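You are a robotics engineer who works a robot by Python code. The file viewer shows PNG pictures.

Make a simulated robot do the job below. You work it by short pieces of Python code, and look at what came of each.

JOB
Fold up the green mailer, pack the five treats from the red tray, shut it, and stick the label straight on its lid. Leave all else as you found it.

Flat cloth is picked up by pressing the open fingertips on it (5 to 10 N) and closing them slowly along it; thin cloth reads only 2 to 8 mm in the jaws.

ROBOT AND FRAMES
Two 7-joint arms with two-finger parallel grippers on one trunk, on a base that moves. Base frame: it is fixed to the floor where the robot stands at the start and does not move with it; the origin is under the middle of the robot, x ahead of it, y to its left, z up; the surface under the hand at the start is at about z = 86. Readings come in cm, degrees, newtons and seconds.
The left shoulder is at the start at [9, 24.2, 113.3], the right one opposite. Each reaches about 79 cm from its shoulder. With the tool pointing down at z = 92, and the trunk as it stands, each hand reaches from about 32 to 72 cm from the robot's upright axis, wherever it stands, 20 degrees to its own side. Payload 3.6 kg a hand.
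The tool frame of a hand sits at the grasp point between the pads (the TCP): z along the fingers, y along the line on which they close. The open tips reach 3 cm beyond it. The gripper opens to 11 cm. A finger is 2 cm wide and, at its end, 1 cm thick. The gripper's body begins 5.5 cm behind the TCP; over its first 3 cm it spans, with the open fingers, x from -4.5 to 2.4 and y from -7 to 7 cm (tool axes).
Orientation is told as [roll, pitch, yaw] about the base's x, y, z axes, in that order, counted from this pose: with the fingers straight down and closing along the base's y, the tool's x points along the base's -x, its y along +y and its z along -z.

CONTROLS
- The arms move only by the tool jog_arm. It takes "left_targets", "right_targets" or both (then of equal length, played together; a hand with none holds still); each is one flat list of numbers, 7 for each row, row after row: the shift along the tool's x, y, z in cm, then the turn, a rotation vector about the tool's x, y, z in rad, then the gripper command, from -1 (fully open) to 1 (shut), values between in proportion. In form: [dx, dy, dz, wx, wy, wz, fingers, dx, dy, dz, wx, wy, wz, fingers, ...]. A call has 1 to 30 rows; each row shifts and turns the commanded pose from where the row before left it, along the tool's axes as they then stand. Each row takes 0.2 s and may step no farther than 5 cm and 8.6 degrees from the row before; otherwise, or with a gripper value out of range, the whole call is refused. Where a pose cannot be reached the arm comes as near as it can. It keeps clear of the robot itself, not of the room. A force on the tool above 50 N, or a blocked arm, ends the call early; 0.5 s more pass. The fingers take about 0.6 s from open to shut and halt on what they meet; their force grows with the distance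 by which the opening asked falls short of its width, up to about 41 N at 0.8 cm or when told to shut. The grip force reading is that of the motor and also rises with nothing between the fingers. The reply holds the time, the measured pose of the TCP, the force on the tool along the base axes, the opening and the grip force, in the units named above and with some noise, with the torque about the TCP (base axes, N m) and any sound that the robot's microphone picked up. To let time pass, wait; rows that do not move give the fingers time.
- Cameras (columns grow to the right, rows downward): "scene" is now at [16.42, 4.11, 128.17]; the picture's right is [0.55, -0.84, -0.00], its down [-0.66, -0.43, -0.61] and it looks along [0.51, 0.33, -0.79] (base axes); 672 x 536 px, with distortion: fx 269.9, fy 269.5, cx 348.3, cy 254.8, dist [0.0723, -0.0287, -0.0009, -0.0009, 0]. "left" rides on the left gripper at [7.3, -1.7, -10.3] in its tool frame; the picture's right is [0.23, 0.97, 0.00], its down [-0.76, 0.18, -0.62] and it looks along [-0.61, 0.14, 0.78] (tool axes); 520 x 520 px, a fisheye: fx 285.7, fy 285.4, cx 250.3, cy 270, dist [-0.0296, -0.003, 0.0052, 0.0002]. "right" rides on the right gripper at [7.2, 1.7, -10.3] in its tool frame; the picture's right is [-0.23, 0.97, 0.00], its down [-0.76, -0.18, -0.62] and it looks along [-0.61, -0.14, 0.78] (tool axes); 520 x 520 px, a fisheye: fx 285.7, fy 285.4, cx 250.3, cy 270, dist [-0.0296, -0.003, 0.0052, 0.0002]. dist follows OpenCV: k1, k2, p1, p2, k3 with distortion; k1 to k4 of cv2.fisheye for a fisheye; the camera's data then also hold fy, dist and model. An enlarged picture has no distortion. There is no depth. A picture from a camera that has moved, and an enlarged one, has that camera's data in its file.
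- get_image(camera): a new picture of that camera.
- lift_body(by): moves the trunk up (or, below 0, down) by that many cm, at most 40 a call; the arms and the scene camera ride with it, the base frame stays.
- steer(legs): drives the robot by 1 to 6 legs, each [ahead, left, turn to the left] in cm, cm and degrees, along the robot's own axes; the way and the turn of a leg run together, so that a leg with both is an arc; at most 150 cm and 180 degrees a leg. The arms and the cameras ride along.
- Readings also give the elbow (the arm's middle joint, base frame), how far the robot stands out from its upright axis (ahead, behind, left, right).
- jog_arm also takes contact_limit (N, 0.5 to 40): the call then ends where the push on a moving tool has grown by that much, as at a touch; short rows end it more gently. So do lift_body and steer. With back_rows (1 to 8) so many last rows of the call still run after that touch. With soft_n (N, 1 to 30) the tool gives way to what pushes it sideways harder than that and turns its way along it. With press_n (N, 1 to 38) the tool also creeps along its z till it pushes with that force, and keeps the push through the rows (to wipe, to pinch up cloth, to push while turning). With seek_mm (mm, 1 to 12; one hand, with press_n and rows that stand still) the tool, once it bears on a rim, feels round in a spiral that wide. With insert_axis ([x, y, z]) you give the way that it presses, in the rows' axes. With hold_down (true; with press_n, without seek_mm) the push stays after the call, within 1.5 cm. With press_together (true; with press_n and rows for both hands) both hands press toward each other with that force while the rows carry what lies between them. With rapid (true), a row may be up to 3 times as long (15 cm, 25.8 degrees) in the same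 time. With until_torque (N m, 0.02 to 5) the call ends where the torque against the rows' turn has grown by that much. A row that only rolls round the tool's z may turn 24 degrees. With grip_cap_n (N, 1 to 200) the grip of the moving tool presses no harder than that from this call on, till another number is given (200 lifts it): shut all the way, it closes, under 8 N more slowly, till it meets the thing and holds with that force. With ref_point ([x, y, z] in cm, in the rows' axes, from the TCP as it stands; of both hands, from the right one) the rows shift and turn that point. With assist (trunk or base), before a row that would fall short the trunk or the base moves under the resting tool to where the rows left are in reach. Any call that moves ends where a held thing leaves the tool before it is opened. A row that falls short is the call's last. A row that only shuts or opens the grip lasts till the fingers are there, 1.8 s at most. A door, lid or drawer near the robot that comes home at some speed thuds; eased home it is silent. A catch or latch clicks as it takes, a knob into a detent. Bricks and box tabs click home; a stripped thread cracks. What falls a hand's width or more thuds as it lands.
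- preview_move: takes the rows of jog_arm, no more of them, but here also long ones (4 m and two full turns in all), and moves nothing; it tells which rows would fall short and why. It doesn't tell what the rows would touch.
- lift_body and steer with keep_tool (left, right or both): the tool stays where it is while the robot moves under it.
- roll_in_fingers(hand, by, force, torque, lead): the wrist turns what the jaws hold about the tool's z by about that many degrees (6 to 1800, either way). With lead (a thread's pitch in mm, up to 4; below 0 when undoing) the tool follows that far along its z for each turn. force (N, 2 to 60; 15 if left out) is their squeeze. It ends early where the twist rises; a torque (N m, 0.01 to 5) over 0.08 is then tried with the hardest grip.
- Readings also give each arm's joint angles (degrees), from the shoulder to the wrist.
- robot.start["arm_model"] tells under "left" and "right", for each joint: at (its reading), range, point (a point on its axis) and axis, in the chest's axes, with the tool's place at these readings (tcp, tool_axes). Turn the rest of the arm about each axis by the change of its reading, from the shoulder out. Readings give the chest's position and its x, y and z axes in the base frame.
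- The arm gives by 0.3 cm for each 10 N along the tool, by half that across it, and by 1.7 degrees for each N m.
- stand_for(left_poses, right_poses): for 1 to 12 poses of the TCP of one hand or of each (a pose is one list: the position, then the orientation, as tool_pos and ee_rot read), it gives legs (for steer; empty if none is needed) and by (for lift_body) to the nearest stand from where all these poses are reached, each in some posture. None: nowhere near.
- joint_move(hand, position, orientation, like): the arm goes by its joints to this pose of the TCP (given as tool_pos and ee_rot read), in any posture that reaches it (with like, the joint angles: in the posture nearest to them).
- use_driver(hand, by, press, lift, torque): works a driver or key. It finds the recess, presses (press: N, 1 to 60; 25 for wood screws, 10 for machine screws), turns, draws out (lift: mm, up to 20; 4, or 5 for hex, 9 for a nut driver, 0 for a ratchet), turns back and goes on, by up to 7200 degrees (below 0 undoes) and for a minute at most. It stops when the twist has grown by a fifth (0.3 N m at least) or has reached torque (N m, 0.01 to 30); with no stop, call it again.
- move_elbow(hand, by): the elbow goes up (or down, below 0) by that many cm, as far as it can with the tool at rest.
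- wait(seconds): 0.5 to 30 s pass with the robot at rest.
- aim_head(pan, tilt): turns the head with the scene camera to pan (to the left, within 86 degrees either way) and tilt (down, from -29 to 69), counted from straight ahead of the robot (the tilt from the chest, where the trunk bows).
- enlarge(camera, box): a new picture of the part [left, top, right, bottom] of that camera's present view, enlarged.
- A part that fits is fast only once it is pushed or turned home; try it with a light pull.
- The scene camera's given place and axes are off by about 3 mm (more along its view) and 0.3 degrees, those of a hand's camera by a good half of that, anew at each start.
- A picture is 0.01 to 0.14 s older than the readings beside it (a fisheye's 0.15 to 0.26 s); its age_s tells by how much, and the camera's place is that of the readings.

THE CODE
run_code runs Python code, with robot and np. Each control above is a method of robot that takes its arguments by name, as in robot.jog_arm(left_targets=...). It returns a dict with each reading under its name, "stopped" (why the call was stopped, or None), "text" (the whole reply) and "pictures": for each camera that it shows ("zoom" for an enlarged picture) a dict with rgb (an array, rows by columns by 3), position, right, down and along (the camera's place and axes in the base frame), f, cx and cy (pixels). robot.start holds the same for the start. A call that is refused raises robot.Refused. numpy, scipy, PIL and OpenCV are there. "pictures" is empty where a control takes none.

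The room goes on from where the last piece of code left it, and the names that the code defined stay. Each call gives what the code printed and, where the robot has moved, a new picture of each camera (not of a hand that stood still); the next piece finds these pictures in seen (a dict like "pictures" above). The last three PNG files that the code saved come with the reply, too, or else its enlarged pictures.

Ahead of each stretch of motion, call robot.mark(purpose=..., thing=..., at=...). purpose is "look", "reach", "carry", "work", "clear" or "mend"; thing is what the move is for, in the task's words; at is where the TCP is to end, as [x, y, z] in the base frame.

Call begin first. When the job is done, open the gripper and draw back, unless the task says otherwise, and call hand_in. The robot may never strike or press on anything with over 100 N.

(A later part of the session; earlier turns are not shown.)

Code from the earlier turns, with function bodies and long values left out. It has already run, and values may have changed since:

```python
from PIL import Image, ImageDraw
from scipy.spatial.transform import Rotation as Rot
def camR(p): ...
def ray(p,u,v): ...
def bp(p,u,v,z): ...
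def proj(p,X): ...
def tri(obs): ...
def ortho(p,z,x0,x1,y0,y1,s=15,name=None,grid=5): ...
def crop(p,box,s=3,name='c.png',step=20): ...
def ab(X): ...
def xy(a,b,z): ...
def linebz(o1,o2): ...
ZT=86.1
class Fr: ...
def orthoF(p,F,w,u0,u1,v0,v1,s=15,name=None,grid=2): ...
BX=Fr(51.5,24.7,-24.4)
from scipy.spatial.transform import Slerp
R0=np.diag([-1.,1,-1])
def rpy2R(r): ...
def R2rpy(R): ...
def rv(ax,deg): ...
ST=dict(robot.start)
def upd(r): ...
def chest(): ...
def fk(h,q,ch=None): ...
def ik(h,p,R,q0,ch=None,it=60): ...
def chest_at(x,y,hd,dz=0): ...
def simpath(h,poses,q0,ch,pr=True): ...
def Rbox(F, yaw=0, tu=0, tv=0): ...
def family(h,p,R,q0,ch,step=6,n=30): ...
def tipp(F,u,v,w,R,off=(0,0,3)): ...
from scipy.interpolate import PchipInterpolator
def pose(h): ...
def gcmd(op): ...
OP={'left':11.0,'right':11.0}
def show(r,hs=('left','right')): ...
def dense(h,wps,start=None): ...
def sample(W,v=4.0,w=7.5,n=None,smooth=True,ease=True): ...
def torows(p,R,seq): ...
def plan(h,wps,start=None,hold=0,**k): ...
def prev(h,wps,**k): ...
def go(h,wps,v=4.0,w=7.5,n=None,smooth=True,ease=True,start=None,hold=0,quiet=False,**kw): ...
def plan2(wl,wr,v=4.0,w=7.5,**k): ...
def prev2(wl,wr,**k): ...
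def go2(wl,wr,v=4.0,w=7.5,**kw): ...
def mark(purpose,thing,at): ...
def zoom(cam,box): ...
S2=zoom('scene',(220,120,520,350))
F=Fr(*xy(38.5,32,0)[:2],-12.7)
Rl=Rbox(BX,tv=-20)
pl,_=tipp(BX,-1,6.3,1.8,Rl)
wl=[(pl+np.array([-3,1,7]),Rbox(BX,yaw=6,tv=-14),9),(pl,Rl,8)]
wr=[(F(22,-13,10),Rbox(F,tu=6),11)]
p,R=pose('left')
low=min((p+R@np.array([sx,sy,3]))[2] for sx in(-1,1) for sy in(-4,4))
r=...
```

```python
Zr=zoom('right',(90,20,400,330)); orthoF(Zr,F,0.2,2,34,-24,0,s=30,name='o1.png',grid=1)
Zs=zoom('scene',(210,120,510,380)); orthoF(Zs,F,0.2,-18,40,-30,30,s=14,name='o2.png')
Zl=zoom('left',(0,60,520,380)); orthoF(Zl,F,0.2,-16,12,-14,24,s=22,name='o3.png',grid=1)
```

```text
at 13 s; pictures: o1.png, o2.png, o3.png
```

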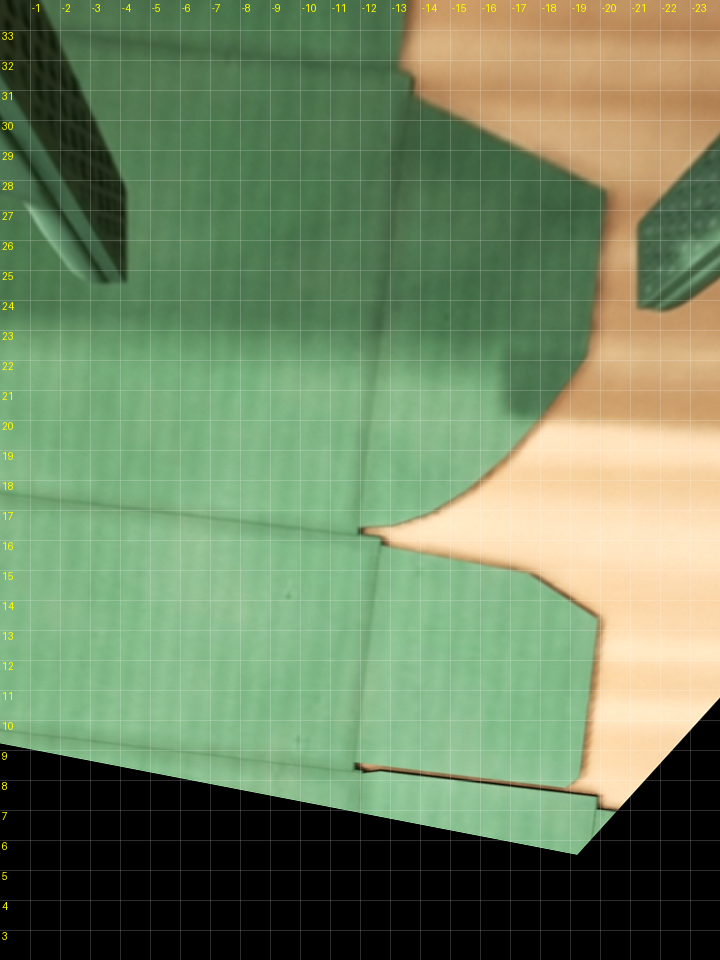

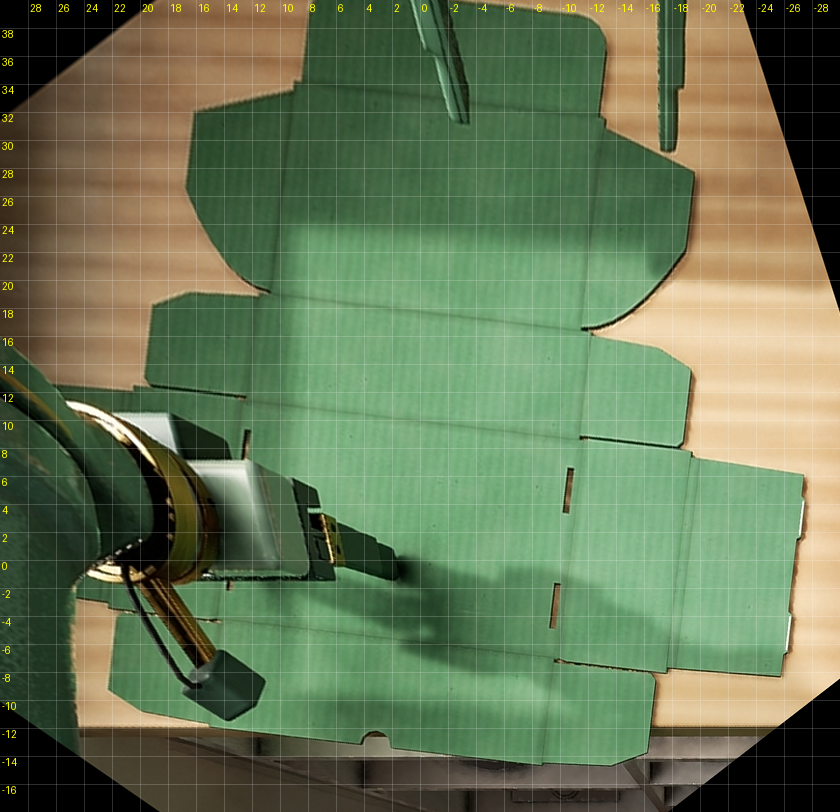

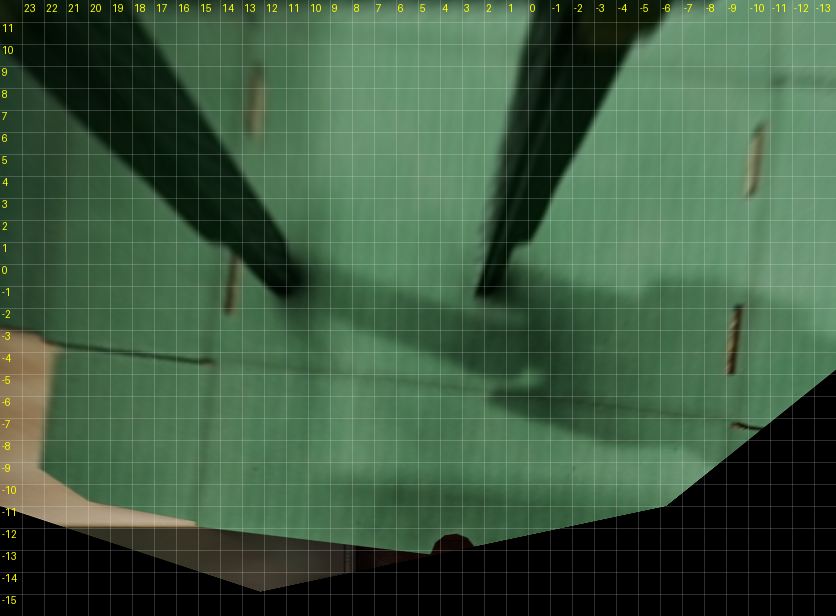

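```python
def frame_from(pt_box,pt_base,deg):
    Rz=rv([0,0,1],deg); o=np.array(pt_base,float)-Rz@np.array([pt_box[0],pt_box[1],0]); return Fr(o[0],o[1],deg)
B1=frame_from((15.75,-11.2),F(16.25,-11.95,0),-19.6); print(B1.o, B1.inv(F(27.6,-20.25,0)),B1.inv(F(30.8,-13.75,0)),B1.inv(F(8.3,-11.85,0)))
def Rh(F,yaw=0,roll=0,pitch=0): return F.R@rv([0,0,1],yaw)@rv([0,1,0],pitch)@rv([1,0,0],roll)@R0
def at(F,uvw,R,off): return F(np.array(uvw,float))-R@np.array(off,float)
def where(h,F,off): p,R=pose(h); return F.inv(p+R@np.array(off,float))
Rn=Rh(B1,-108.7,-3)
nrm=np.array([0.947,-0.32,0])
E0=np.array([29.6,-13.0,0])
tp=at(B1,E0+0.7*nrm+[0,0,1.6],Rn,(0,5.5,3))
wr=[(tp+[0,0,3.0],Rh(B1,-80,-2)),(tp,Rn)]
prev('right',wr,w=8.3)
mark('reach','back wall and lid of the green mailer',tp)
r=go('right',wr,w=8.3)
Zr=zoom('right',(200,60,460,320))
orthoF(Zr,B1,0.2,20,38,-22,-4,s=40,name='o1.png',grid=1)
print(where('right',B1,(0,5.5,3)),ST['left_force'])
```

```text
[46.74 23.36 86.1 ] [ 28.01 -18.08   0.  ] [ 30.41 -11.24   0.  ] [  7.85 -12.06   0.  ]
right 16 rows: every row is in reach
t 16.8 stopped: None
  right [66.83, 4.06, 91.0] [-2.9, -0.3, -128.6] F [-0.3, -0.7, 0.1] T [0.0, 0.01, -0.02] op 11.0 gf 0.1 
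     q [98.8, 22.1, -92.1, 55.3, -120.2, 104.5, -31.0] elb [ 51.  -7. 112.]
  * left_still pressing with 10
  * right joints allow a turn about the tool's z of [220.0, -140.0]
   miss [0.21 0.01 0.02] 0.4 deg
[ 30.45 -13.19   1.63] [3.3, 0.0, 9.3]
at 17 s; pictures: scene, right, o1.png
```

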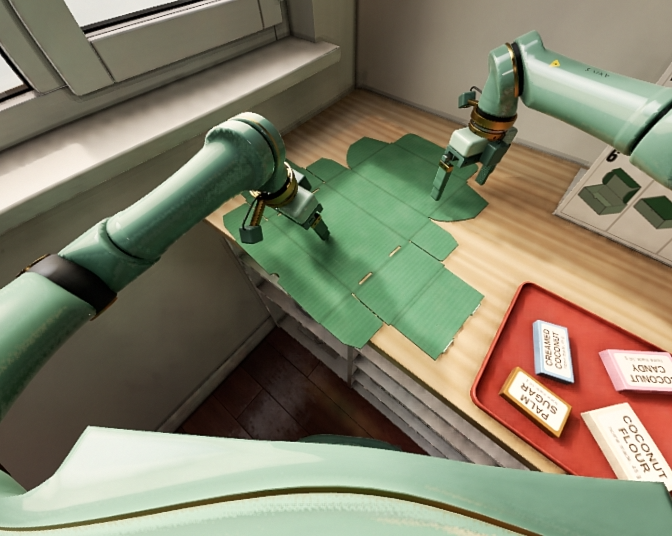

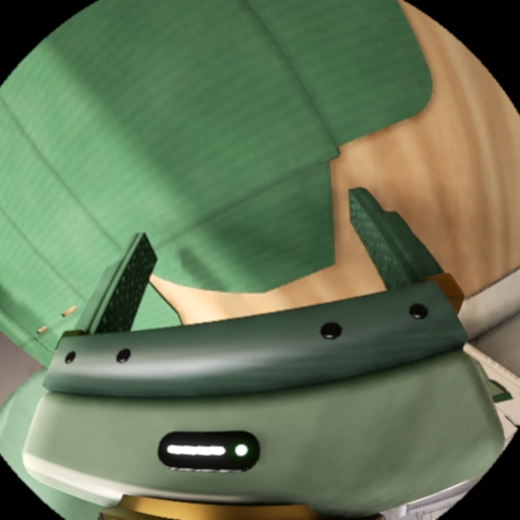

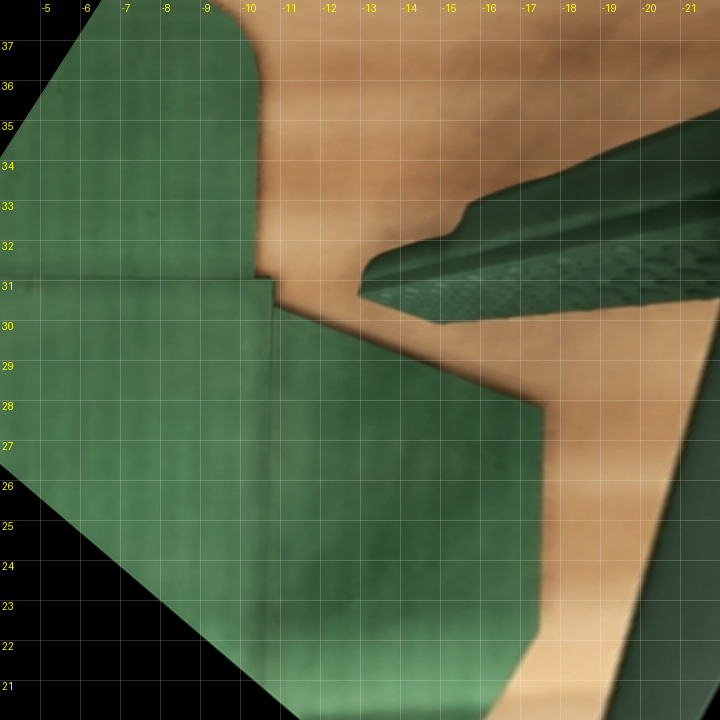

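```python
OFF=(0,5.5,3)
E0=np.array([29.7,-12.6,0])
tp=at(B1,E0+0.6*nrm+[0,0,-0.4],Rn,OFF)
mark('reach','back wall and lid of the green mailer',tp)
r=go('right',[(tp+[0,0,1.0],Rn),(tp,Rn)],n=6,ease=False,contact_limit=2.5)
print(where('right',B1,OFF))
p,R=pose('right')
r=go('right',[(p-1.0*(B1.R@nrm),R)],n=8,ease=False,contact_limit=2.5)
print(where('right',B1,OFF),ST['left_force'])
Zr=zoom('right',(300,130,420,270))
```

```text
t 18.7 stopped: stopped in row 6 (right hand): the force on the tool changed by as much as was asked; the commanded pose now lies on the row's line, as far along as the tool got
  right [66.66, 4.53, 89.38] [-3.1, 0.4, -128.0] F [0.6, -0.6, -0.1] T [-0.01, 0.03, -0.02] op 11.0 gf 0.1 
     q [97.0, 21.7, -91.6, 55.0, -120.1, 102.0, -30.4] elb [ 51.  -7. 111.]
  * left_still pressing with 10
  * right joints allow a turn about the tool's z of [220.0, -140.0]
  * stopped in row 6 (right hand) the force on the tool changed by as much as was asked; the commanded pose now lies on the row's line, as far along as the tool got
   miss [-0.11  0.07  0.4 ] 0.5 deg
[ 30.15 -12.71  -0.01]
t 19.8 stopped: stopped in row 3 (right hand): the force on the tool changed by as much as was asked; the commanded pose now lies on the row's line, as far along as the tool got
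  right [66.54, 4.64, 89.37] [-3.1, 0.4, -128.0] F [-1.6, 0.2, 1.6] T [-0.02, -0.04, 0.01] op 10.99 gf 0.1 
     q [96.9, 21.7, -91.6, 55.3, -120.2, 102.0, -30.1] elb [ 51.  -7. 111.]
  * left_still pressing with 10
  * right joints allow a turn about the tool's z of [220.0, -140.0]
  * stopped in row 3 (right hand) the force on the tool changed by as much as was asked; the commanded pose now lies on the row's line, as far along as the tool got
   miss [ 0.66 -0.51 -0.01] 0.0 deg
[ 30.   -12.65  -0.02] [3.3, 0.3, 10.8]
at 20 s; pictures: scene, right, 042_zoom.png
```

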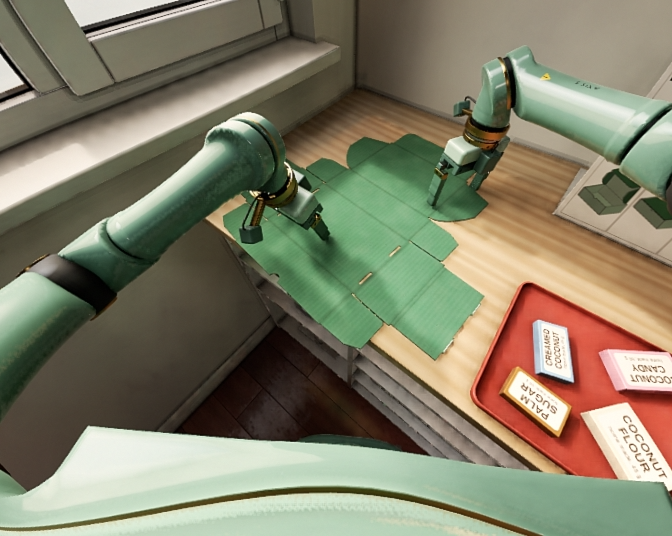

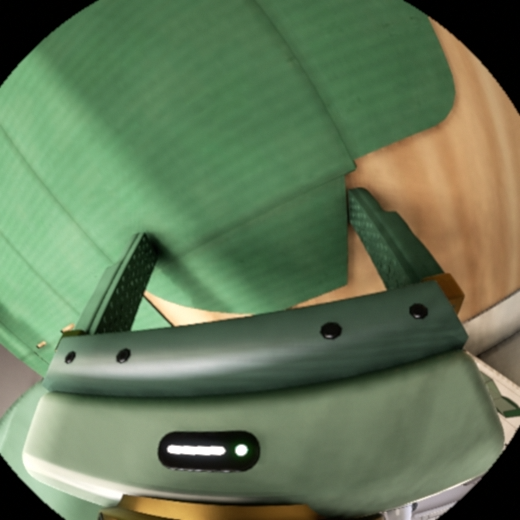

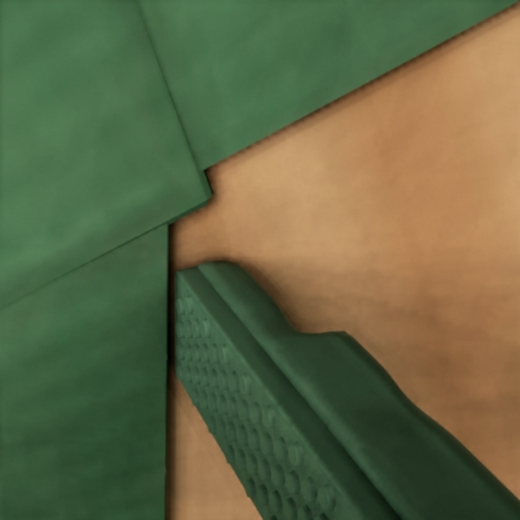

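```python
p,R=pose('right')
mark('work','back wall and lid of the green mailer',p-0.3*(B1.R@nrm))
r=go('right',[(p-0.3*(B1.R@nrm)+[0,0,0.03],R)],n=2,ease=False,hold=3)
print(where('right',B1,OFF),'F box',np.array(ST['right_force'])@B1.R,ST['left_force'],ST['left_tool_pos'])
Zr=zoom('right',(300,130,420,270))
```

```text
t 20.9 stopped: None
  right [66.37, 4.64, 89.46] [-2.9, 0.4, -128.1] F [2.0, -1.7, -0.2] T [-0.06, -0.03, -0.06] op 11.0 gf 0.0 
     q [97.0, 21.8, -91.6, 55.9, -120.3, 102.0, -29.5] elb [ 51.  -6. 111.]
  * left_mean force [1.52, 0.47, 10.24]
  * left_still pressing with 10
  * right_mean force [2.33, -1.97, -0.57]
  * right joints allow a turn about the tool's z of [210.0, -140.0]
   miss [ 0.07 -0.19  0.06] 0.2 deg
[ 29.85 -12.72   0.09] F box [ 2.45 -0.93 -0.2 ] [2.2, 1.0, 9.6] [44.08, 29.43, 89.31]
at 21 s; pictures: scene, 045_zoom.png
```

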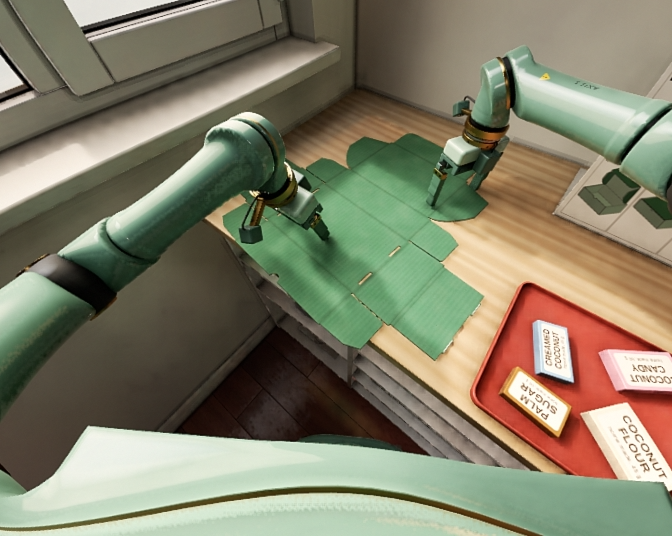

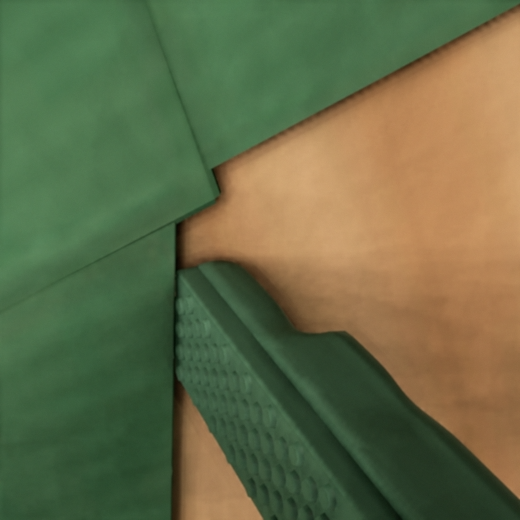

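```python
p,R=pose('right'); c0=where('right',B1,OFF); r0=c0[0]-7.9
def arcpt(phi,dr): 
    a=np.radians(phi); return np.array([7.9+(r0-dr)*np.cos(a),c0[1],c0[2]+(r0-dr)*np.sin(a)])
wps=[(at(B1,arcpt(ph,dr),R,OFF),R) for ph,dr in [(1,0.08),(3,0.1),(6,0.13),(10,0.17),(15,0.25)]]
mark('work','back wall and lid of the green mailer',wps[-1][0])
r=go('right',wps,v=0.7,hold=2)
print(where('right',B1,OFF))
```

```text
t 24.2 stopped: None
  right [65.38, 4.96, 95.13] [-3.1, 0.4, -128.0] F [-0.6, 0.1, -0.2] T [0.0, 0.0, 0.0] op 11.0 gf 0.0 
     q [103.1, 23.1, -92.2, 60.2, -119.2, 107.9, -29.3] elb [ 51.  -7. 114.]
  * left_mean force [0.26, 0.69, 9.92]
  * left_still pressing with 10
  * right_mean force [0.27, 0.1, 0.02]
  * right joints allow a turn about the tool's z of [220.0, -140.0]
   miss [-0.06 -0.01  0.05] 0.2 deg
[ 28.8  -12.74   5.74]
at 24 s; pictures: scene, right
```

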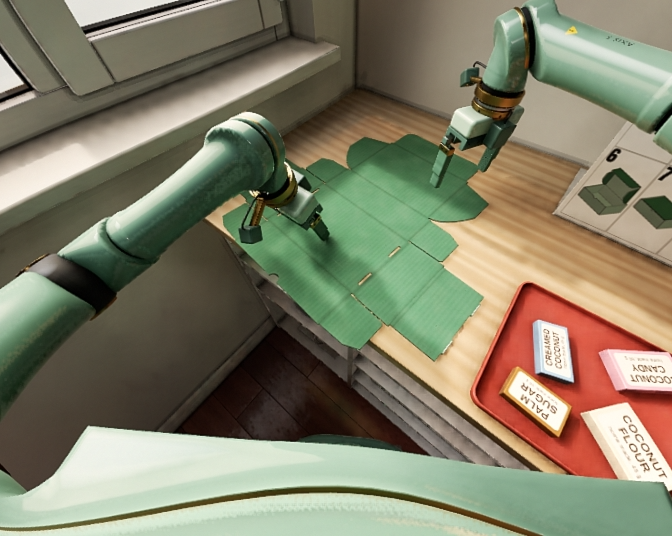

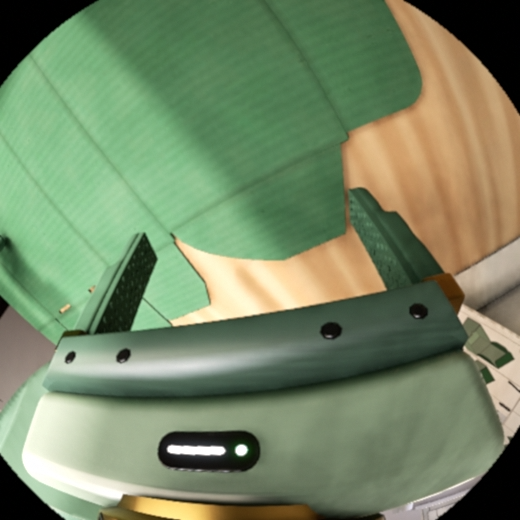

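```python
Zs2=zoom('scene',(210,120,510,380)); a=orthoF(Zs,B1,0.2,-18,40,-30,30,s=14,grid=0); b=orthoF(Zs2,B1,0.2,-18,40,-30,30,s=14,grid=0)
Image.fromarray(np.clip(128+2*(a.astype(int)-b),0,255).astype(np.uint8)).save('o2.png')
Zr=zoom('right',(160,60,440,340)); orthoF(Zr,B1,0.2,14,40,-22,-2,s=34,name='o1.png',grid=1)
Image.fromarray(zoom('scene',(410,140,510,225))['rgb']).save('o3.png')
```

```text
at 24 s; pictures: o2.png, o1.png, o3.png
```

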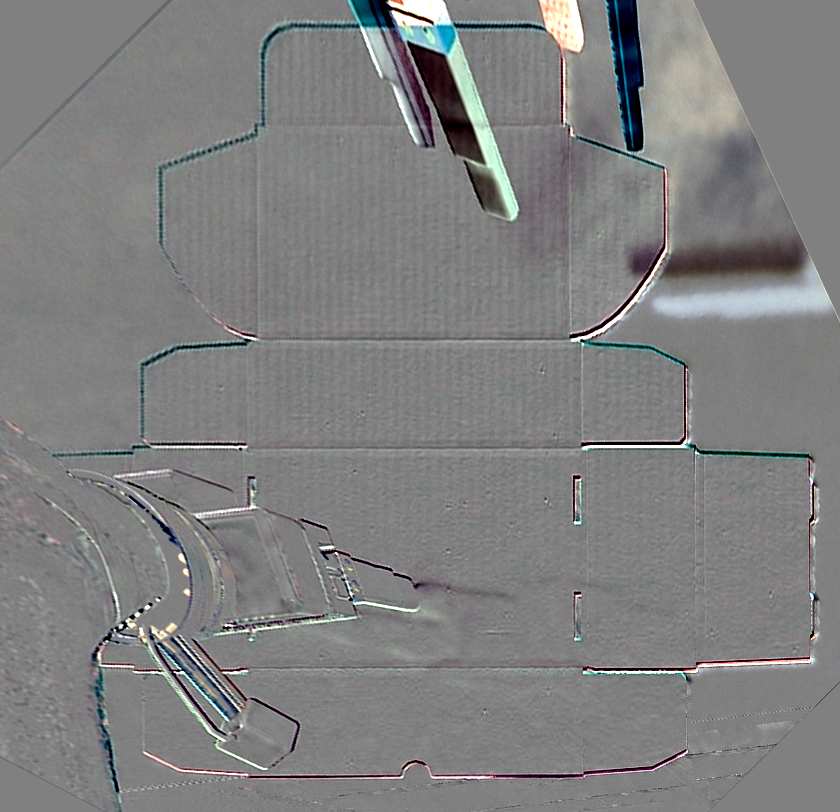

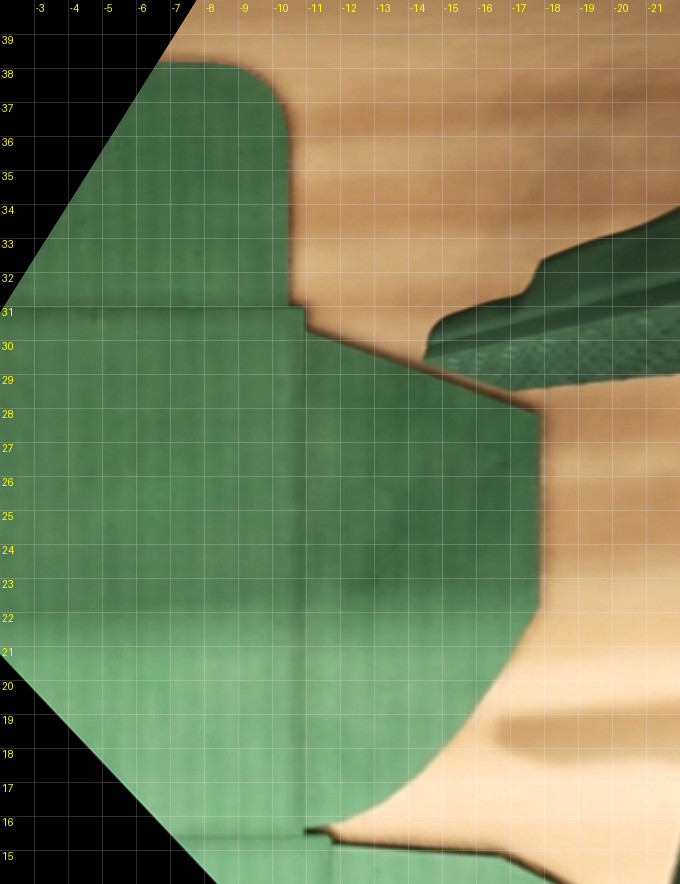

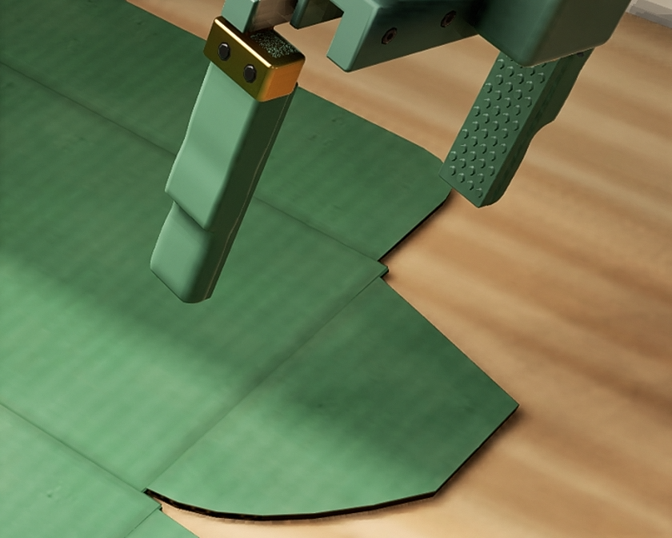

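```python
B1=Fr(*(B1(-0.12,0.15,0)[:2]),-19.6)
OFB=(0,-5.5,3); Rf=Rh(B1,0,4)
tp=at(B1,(24.6,-18.5,0.5),Rf,OFB)
wr=[(at(B1,(25,-19.0,3.5),Rh(B1,-20,3),OFB),Rh(B1,-20,3)),(tp,Rf)]
prev('right',wr,w=8.3)
mark('mend','side flap of the lid',tp)
r=go('right',wr,w=8.3)
p,R=pose('right')
r=go('right',[(p-[0,0,0.8],R)],n=4,ease=False,contact_limit=2.5)
print(where('right',B1,OFB))
Zr=zoom('right',(90,190,210,310))
```

```text
right 16 rows: every row is in reach
t 27.8 stopped: None
  right [65.39, 2.89, 89.7] [3.9, 0.0, -19.6] F [0.3, -0.4, -0.3] T [-0.04, -0.04, 0.01] op 11.0 gf 0.0 
     q [102.4, 28.6, -101.3, 68.3, -111.4, 91.3, -128.2] elb [ 52. -10. 113.]
  * left_still pressing with 10
  * right joints allow a turn about the tool's z of [320.0, -40.0]
   miss [-0.02  0.06 -0.28] 0.1 deg
t 29.0 stopped: stopped in row 4 (right hand): the force on the tool changed by as much as was asked; the commanded pose now lies on the row's line, as far along as the tool got
  right [65.49, 2.84, 89.42] [3.7, 0.0, -19.6] F [-0.2, -0.2, 1.0] T [-0.06, 0.02, 0.0] op 11.0 gf 0.1 
     q [102.1, 28.5, -101.4, 68.1, -111.5, 91.1, -128.1] elb [ 52. -10. 113.]
  * left_still pressing with 10
  * right joints allow a turn about the tool's z of [320.0, -40.0]
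  * stopped in row 4 (right hand) the force on the tool changed by as much as was asked; the commanded pose now lies on the row's line, as far along as the tool got
   miss [ 0.1  -0.05  0.52] 0.2 deg
[ 24.67 -18.48  -0.03]
at 29 s; pictures: scene, right, 055_zoom.png
```

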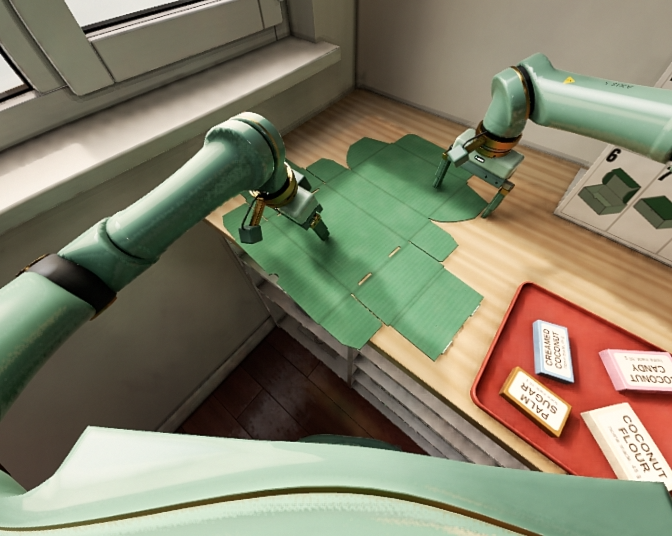

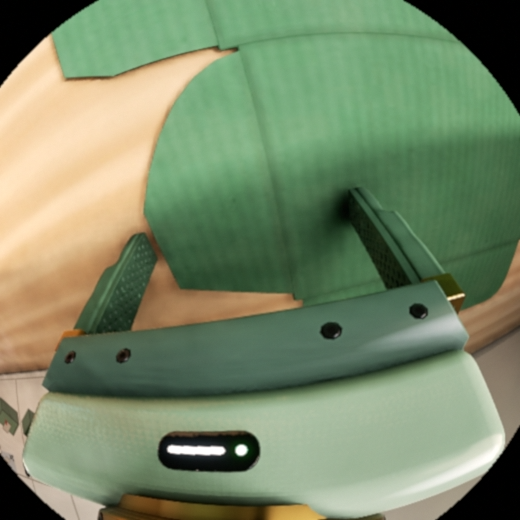

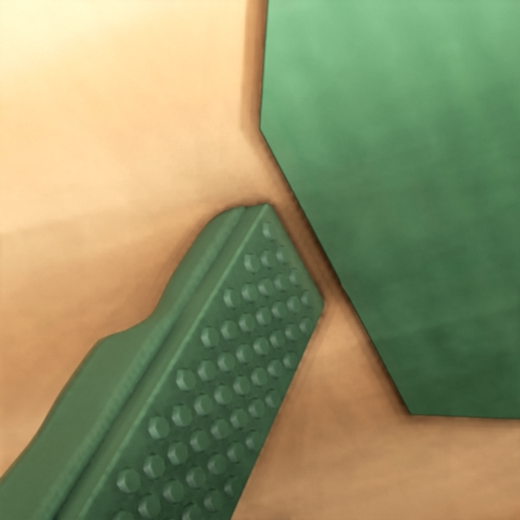

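```python
for (u,v),w in [((261,128),0.5),((411,414),0.5),((268,204),0.0),((324,302),0.0)]: print(B1.inv(bp(Zr,u,v,ZT+w)))
e=np.mean([B1.inv(bp(Zr,u,v,ZT+0.5))[1] for u,v in[(261,128),(411,414)]]); t=np.mean([B1.inv(bp(Zr,u,v,ZT))[1] for u,v in[(268,204),(324,302)]])
c0=where('right',B1,OFB); ve=c0[1]+(e-t); print('gap',e-t,'edge',ve)
p,R=pose('right'); vh=ve+6.8
def fp(th,dr,dw=-0.35):
    a=np.radians(th); return (24.6,vh-(6.8-dr)*np.cos(a),(6.8-dr)*np.sin(a)+dw)
wps=[(at(B1,(24.6,ve+0.15,0.0),R,OFB),R)]+[(at(B1,fp(th,dr),R,OFB),R) for th,dr in[(8,0.22),(15,0.28),(25,0.35),(35,0.42),(45,0.5)]]
mark('work','side flap of the lid',wps[-1][0])
r=go('right',wps,v=0.5,hold=2)
print(where('right',B1,OFB))
```

```text
[ 22.34 -18.26   0.5 ]
[ 27.86 -18.29   0.5 ]
[ 23.69 -18.97   0.  ]
[ 25.59 -18.94   0.  ]
gap 0.6778344345591378 edge -17.80521470420116
t 32.3 stopped: None
  right [66.38, 5.83, 93.62] [3.9, 0.1, -19.7] F [0.3, 0.9, 1.1] T [0.0, 0.03, 0.02] op 11.0 gf 0.1 
     q [106.1, 22.3, -101.4, 60.3, -109.6, 96.1, -132.2] elb [ 51.  -7. 115.]
  * left_mean force [1.05, 0.92, 9.36]
  * left_still pressing with 10
  * right_mean force [-0.05, 0.43, -0.09]
  * right joints allow a turn about the tool's z of [320.0, -40.0]
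   miss [-0.06  0.12  0.07] 0.2 deg
[ 24.49 -15.36   4.15]
at 32 s; pictures: scene, right
```

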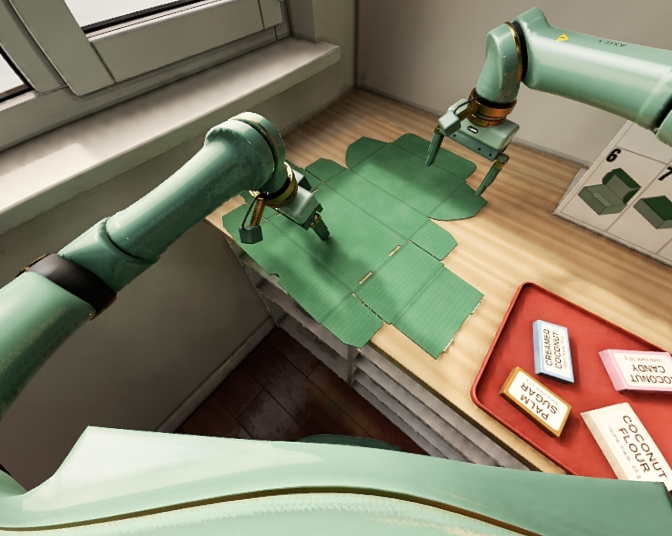

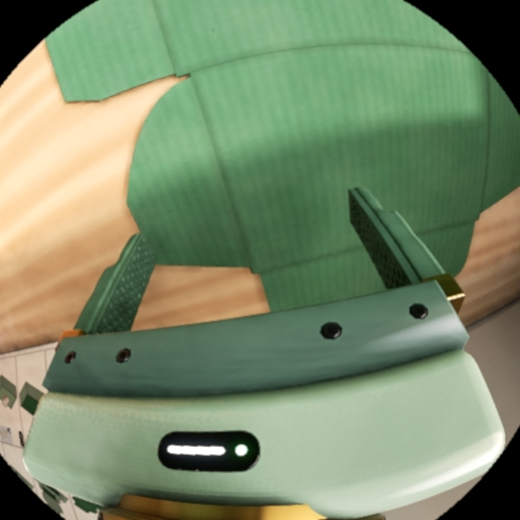

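```python
Zs3=zoom('scene',(210,120,510,380)); a=orthoF(Zs2,B1,0.2,-18,40,-30,30,s=14,grid=0); b=orthoF(Zs3,B1,0.2,-18,40,-30,30,s=14,grid=0)
Image.fromarray(np.clip(128+2*(a.astype(int)-b),0,255).astype(np.uint8)).save('o2.png')
Zr2=zoom('right',(40,40,300,300)); orthoF(Zr2,B1,0.2,12,34,-22,-6,s=40,name='o1.png',grid=1)
Image.fromarray(zoom('scene',(410,160,510,240))['rgb']).save('o3.png')
```

```text
at 32 s; pictures: o2.png, o1.png, o3.png
```

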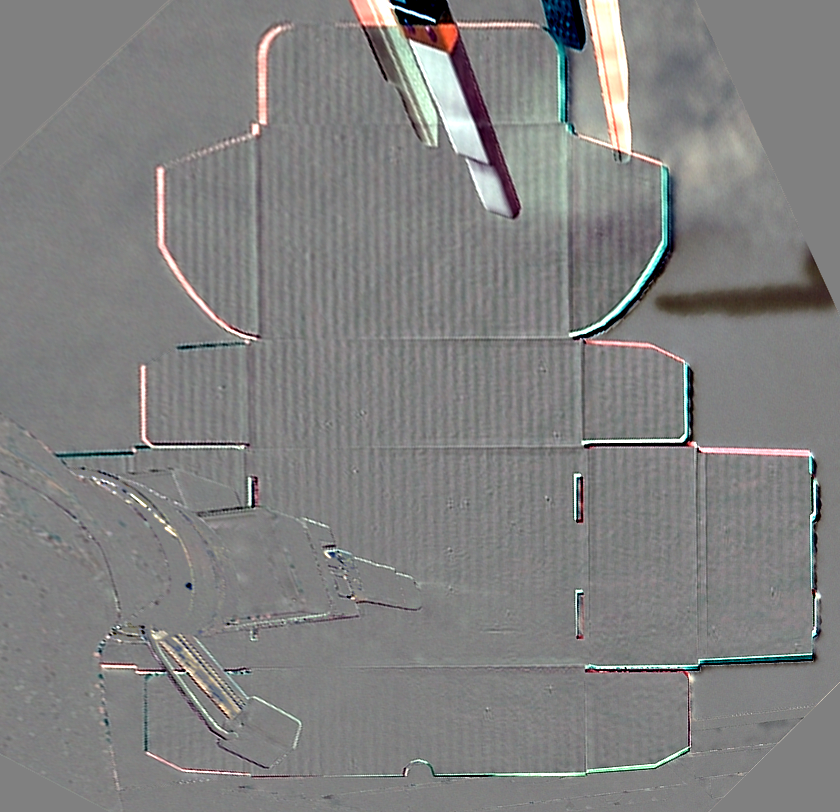

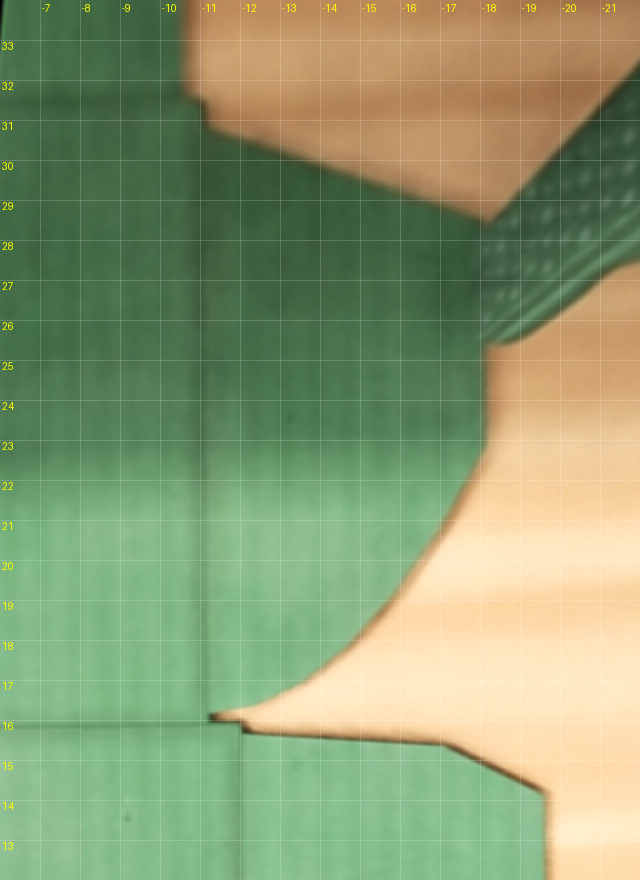

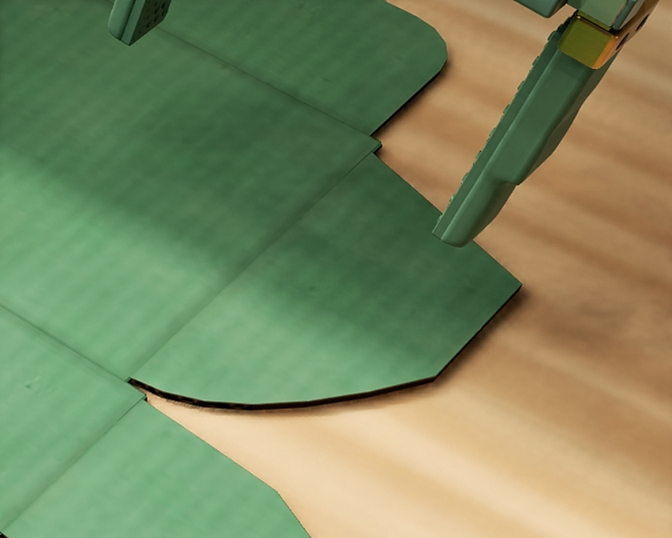

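```python
B1=frame_from((-3.7,4.4),B1(-3.7,4.4,0),-19.1)
TIP=(0,0,3)
pl,Rl=pose('left'); Ru=Rh(B1,0,0,0)
tl=at(B1,(4.0,5.2,0.8),Ru,TIP)
wl=[(pl+[0.2,0,1.2],Rl,8),(at(B1,(1,5,1.8),Rh(B1,3,0,-7),TIP),Rh(B1,3,0,-7),10),(tl,Ru,11)]
Rf=Rh(B1,0,4)
tp=at(B1,(24.0,-18.5,0.45),Rf,OFB)
wr=[(at(B1,(24.2,-18.3,3.0),Rf,OFB),Rf),(tp,Rf)]
prev2(wl,wr,v=2,w=5)
mark('mend','green mailer',tl)
r=go2(wl,wr,v=2,w=5)
p,R=pose('left')
r=go('left',[(p-[0,0,0.55],R)],n=2,ease=False,hold=4,press_n=25,hold_down=True)
print(where('left',B1,TIP),where('right',B1,OFB))
Zr=zoom('right',(90,190,210,310))
```

```text
8 rows: every row is in reach
t 34.9 stopped: None
  left [52.36, 26.92, 89.45] [0.0, 0.1, -19.6] F [0.3, -0.7, -0.8] T [0.0, -0.03, -0.01] op 10.83 gf 0.0 
     q [77.6, 9.8, -58.0, 70.4, 107.3, -134.0, 59.3] elb [ 18.  44. 102.]
  right [65.09, 3.29, 89.75] [4.0, 0.0, -18.8] F [-0.1, 0.2, -0.3] T [0.02, 0.0, -0.02] op 11.0 gf 0.1 
     q [102.8, 28.5, -101.7, 69.5, -111.2, 91.1, -127.8] elb [ 52. -10. 113.]
  * left joints allow a turn about the tool's z of [240.0, -120.0]
  * right joints allow a turn about the tool's z of [320.0, -40.0]
   miss [ 0.16 -0.24 -0.45] [ 0.02  0.08 -0.18]
t 36.3 stopped: None
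  left [52.48, 27.05, 89.33] [0.0, -0.3, -19.6] F [-1.9, 3.3, 24.8] T [-0.11, 0.16, 0.0] op 10.83 gf 0.0 
     q [77.3, 9.6, -57.7, 69.8, 106.3, -133.3, 58.2] elb [ 17.  43. 102.]
  * left_mean force [-2.0, 2.7, 26.51]
  * left_still pressing with 25
  * right_mean force [-0.06, 0.04, 0.18]
  * left joints allow a turn about the tool's z of [230.0, -120.0]
   miss [0.12 0.13 0.43] 0.4 deg
[4.31 5.18 0.23] [ 23.84 -18.62   0.45]
at 36 s; pictures: scene, right, left, 065_zoom.png
```

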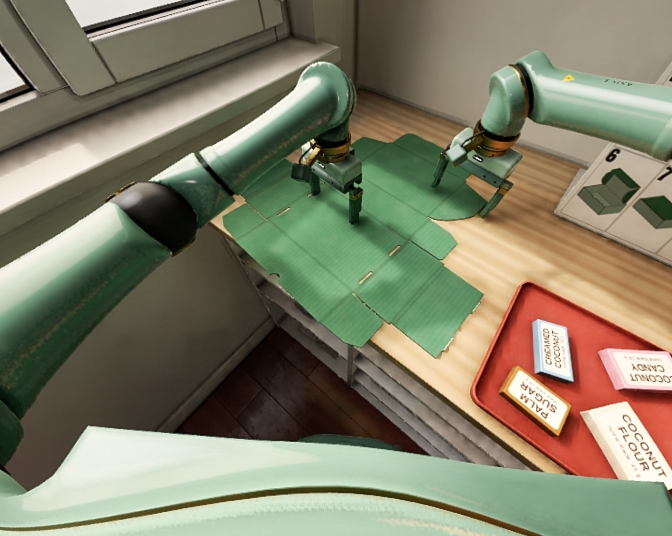

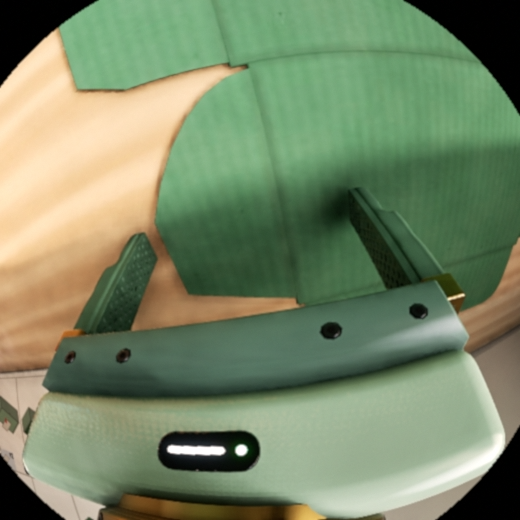

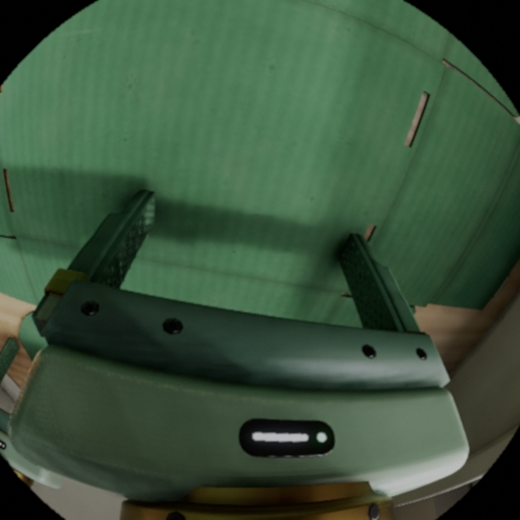

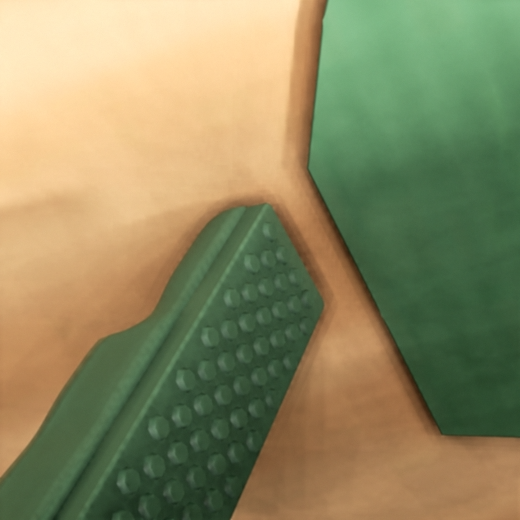

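```python
CMD={'left':None,'right':None}
def dense(h,wps,start=None):
    p0,Rs=start or CMD[h] or pose(h); W=[(p0,Rs,OP[h])]
    for w in wps: W.append((np.array(w[0],float),w[1] if len(w)>1 and w[1] is not None else W[-1][1], w[2] if len(w)>2 and w[2] is not None else W[-1][2]))
    return W
def cur(h): return CMD[h] or pose(h)
def go(h,wps,v=4.0,w=7.5,n=None,smooth=True,ease=True,start=None,hold=0,pre=0,quiet=False,**kw):
    W=dense(h,wps,start); seq=[W[0]]*pre+sample(W,v=v,w=w,n=n,smooth=smooth,ease=ease); seq+=[seq[-1]]*hold
    rows=torows(W[0][0],W[0][1],seq)
    for i in range(0,len(rows),210):
        r=upd(robot.jog_arm(**{h+'_targets':rows[i:i+210]},**kw))
        if r['stopped']: break
    OP[h]=seq[-1][2]; miss=pose(h)[0]-seq[-1][0]
    CMD[h]=None if (r['stopped'] or 'press_n' in kw or 'soft_n' in kw or np.linalg.norm(miss)>1.0) else seq[-1][:2]
    if not quiet: show(r,(h,)); print('   rows',len(seq),'miss',np.round(miss,2),'%.1f deg'%np.degrees(Rot.from_matrix(pose(h)[1]@seq[-1][1].T).magnitude()))
    return r
def go2(wl,wr,v=4.0,w=7.5,**kw):
    a,b,sl,sr=plan2(wl,wr,v,w)
    for i in range(0,len(a),210):
        r=upd(robot.jog_arm(left_targets=a[i:i+210],right_targets=b[i:i+210],**kw))
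        if r['stopped']: break
    show(r)
    for h,s in(('left',sl),('right',sr)):
        OP[h]=s[-1][2]; miss=pose(h)[0]-s[-1][0]; print('   miss',h,np.round(miss,2))
        CMD[h]=None if (r['stopped'] or 'press_n' in kw or np.linalg.norm(miss)>1.0) else s[-1][:2]
    return r
def show(r,hs=('left','right')):
    print('t',r.get('clock'),'stopped:',r.get('stopped'))
    for h in hs:
        if h+'_tool_pos' in r: print(' ',h,r[h+'_tool_pos'],r[h+'_ee_rot'],'F',r[h+'_force'],'T',r[h+'_wrist_torque'],'op',r[h+'_opening'],'gf',r[h+'_grip_force'],'\n     q',r[h+'_joint angles'],'elb',np.round(ab(r[h+'_elbow'])))
    known=set(robot.start.keys())
    for k,v in r.items():
        if k not in known and 'joints allow' not in k and not k.startswith('stopped'): print('  *',k,v)
e=np.mean([B1.inv(bp(Zr,u,v,ZT+0.5))[1] for u,v in[(309,170),(441,434)]]); t=np.mean([B1.inv(bp(Zr,u,v,ZT+0.45))[1] for u,v in[(268,204),(324,302)]])
c0=where('right',B1,OFB); ve=c0[1]+(e-t); print('gap',e-t,'edge',ve)
CMD['right']=(tp,Rf); R=Rf
mark('work','side flap of the lid',at(B1,(24,ve+0.3,1.8),R,OFB))
r=go('right',[(at(B1,(24.0,ve-0.45,0.04),R,OFB),R),(at(B1,(24.0,ve-0.1,0.03),R,OFB),R)],n=3,ease=False)
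print(where('right',B1,OFB))
vh=ve+6.8; p0=cur('right')[0]
def d_arc(th,r=6.8): a=np.radians(th); return B1.R@np.array([0,r*(1-np.cos(a)),r*np.sin(a)])
r=go('right',[(p0+d_arc(th),R) for th in(5,10,16)],v=0.3,pre=5,hold=2,press_n=4,insert_axis=list(R.T@B1.R[:,1]))
print(where('right',B1,OFB))
Zr=zoom('right',(90,190,210,310))
```

```text
gap 0.8243198705171366 edge -17.791698559534172
t 38.1 stopped: None
  right [65.28, 3.65, 89.47] [4.0, 0.0, -18.8] F [0.8, 0.3, 0.2] T [0.02, -0.03, 0.0] op 11.0 gf 0.0 
     q [102.1, 27.1, -101.7, 67.2, -111.0, 90.8, -128.5] elb [ 51.  -9. 113.]
  * left_still pressing with 25
   rows 3 miss [ 0.01 -0.13 -0.04] 0.3 deg
[ 24.08 -18.02  -0.01]
t 41.4 stopped: None
  right [65.34, 3.9, 91.3] [3.7, 0.0, -18.9] F [-2.8, -4.1, -1.0] T [-0.11, 0.02, -0.02] op 11.0 gf 0.3 
     q [104.1, 26.6, -101.8, 66.8, -110.4, 92.9, -129.4] elb [ 51.  -9. 114.]
  * left_mean force [-0.69, 2.87, 24.19]
  * left_still pressing with 25
  * right_mean force [-1.49, -3.04, -1.41]
   rows 16 miss [-0.02 -0.13 -0.08] 0.4 deg
[ 24.04 -17.78   1.85]
at 41 s; pictures: scene, right, 069_zoom.png
```

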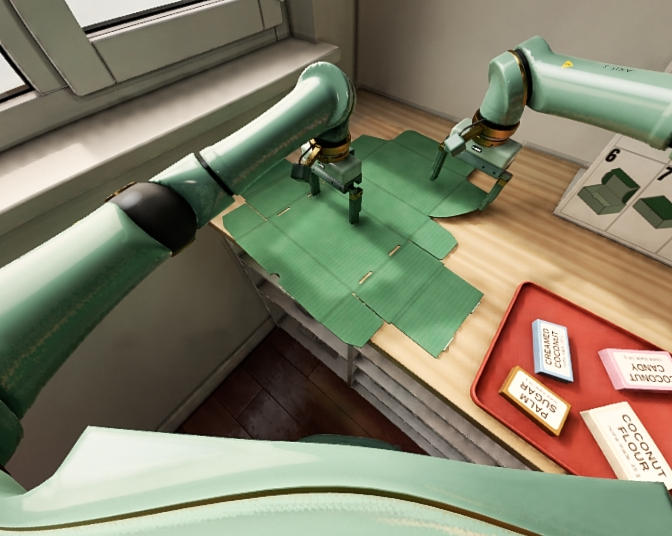

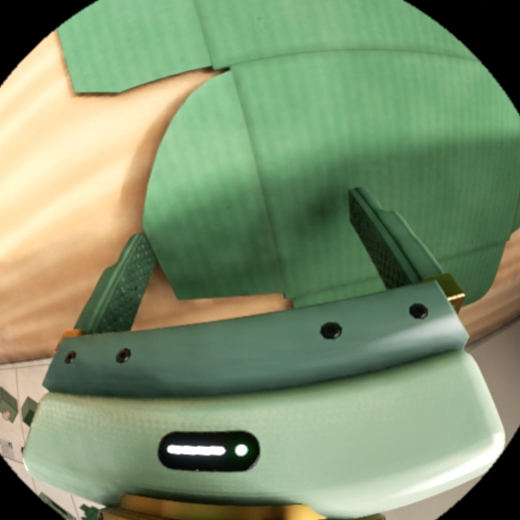

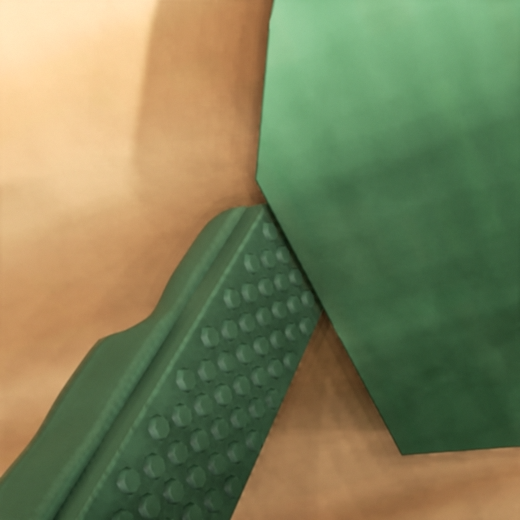

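```python
Za=zoom('scene',(390,120,520,235)); Zb=zoom('right',(120,30,400,330))
Image.fromarray(Za['rgb']).save('o1.png'); Image.fromarray(Zb['rgb']).save('o2.png')
```

```text
at 41 s; pictures: o1.png, o2.png
```

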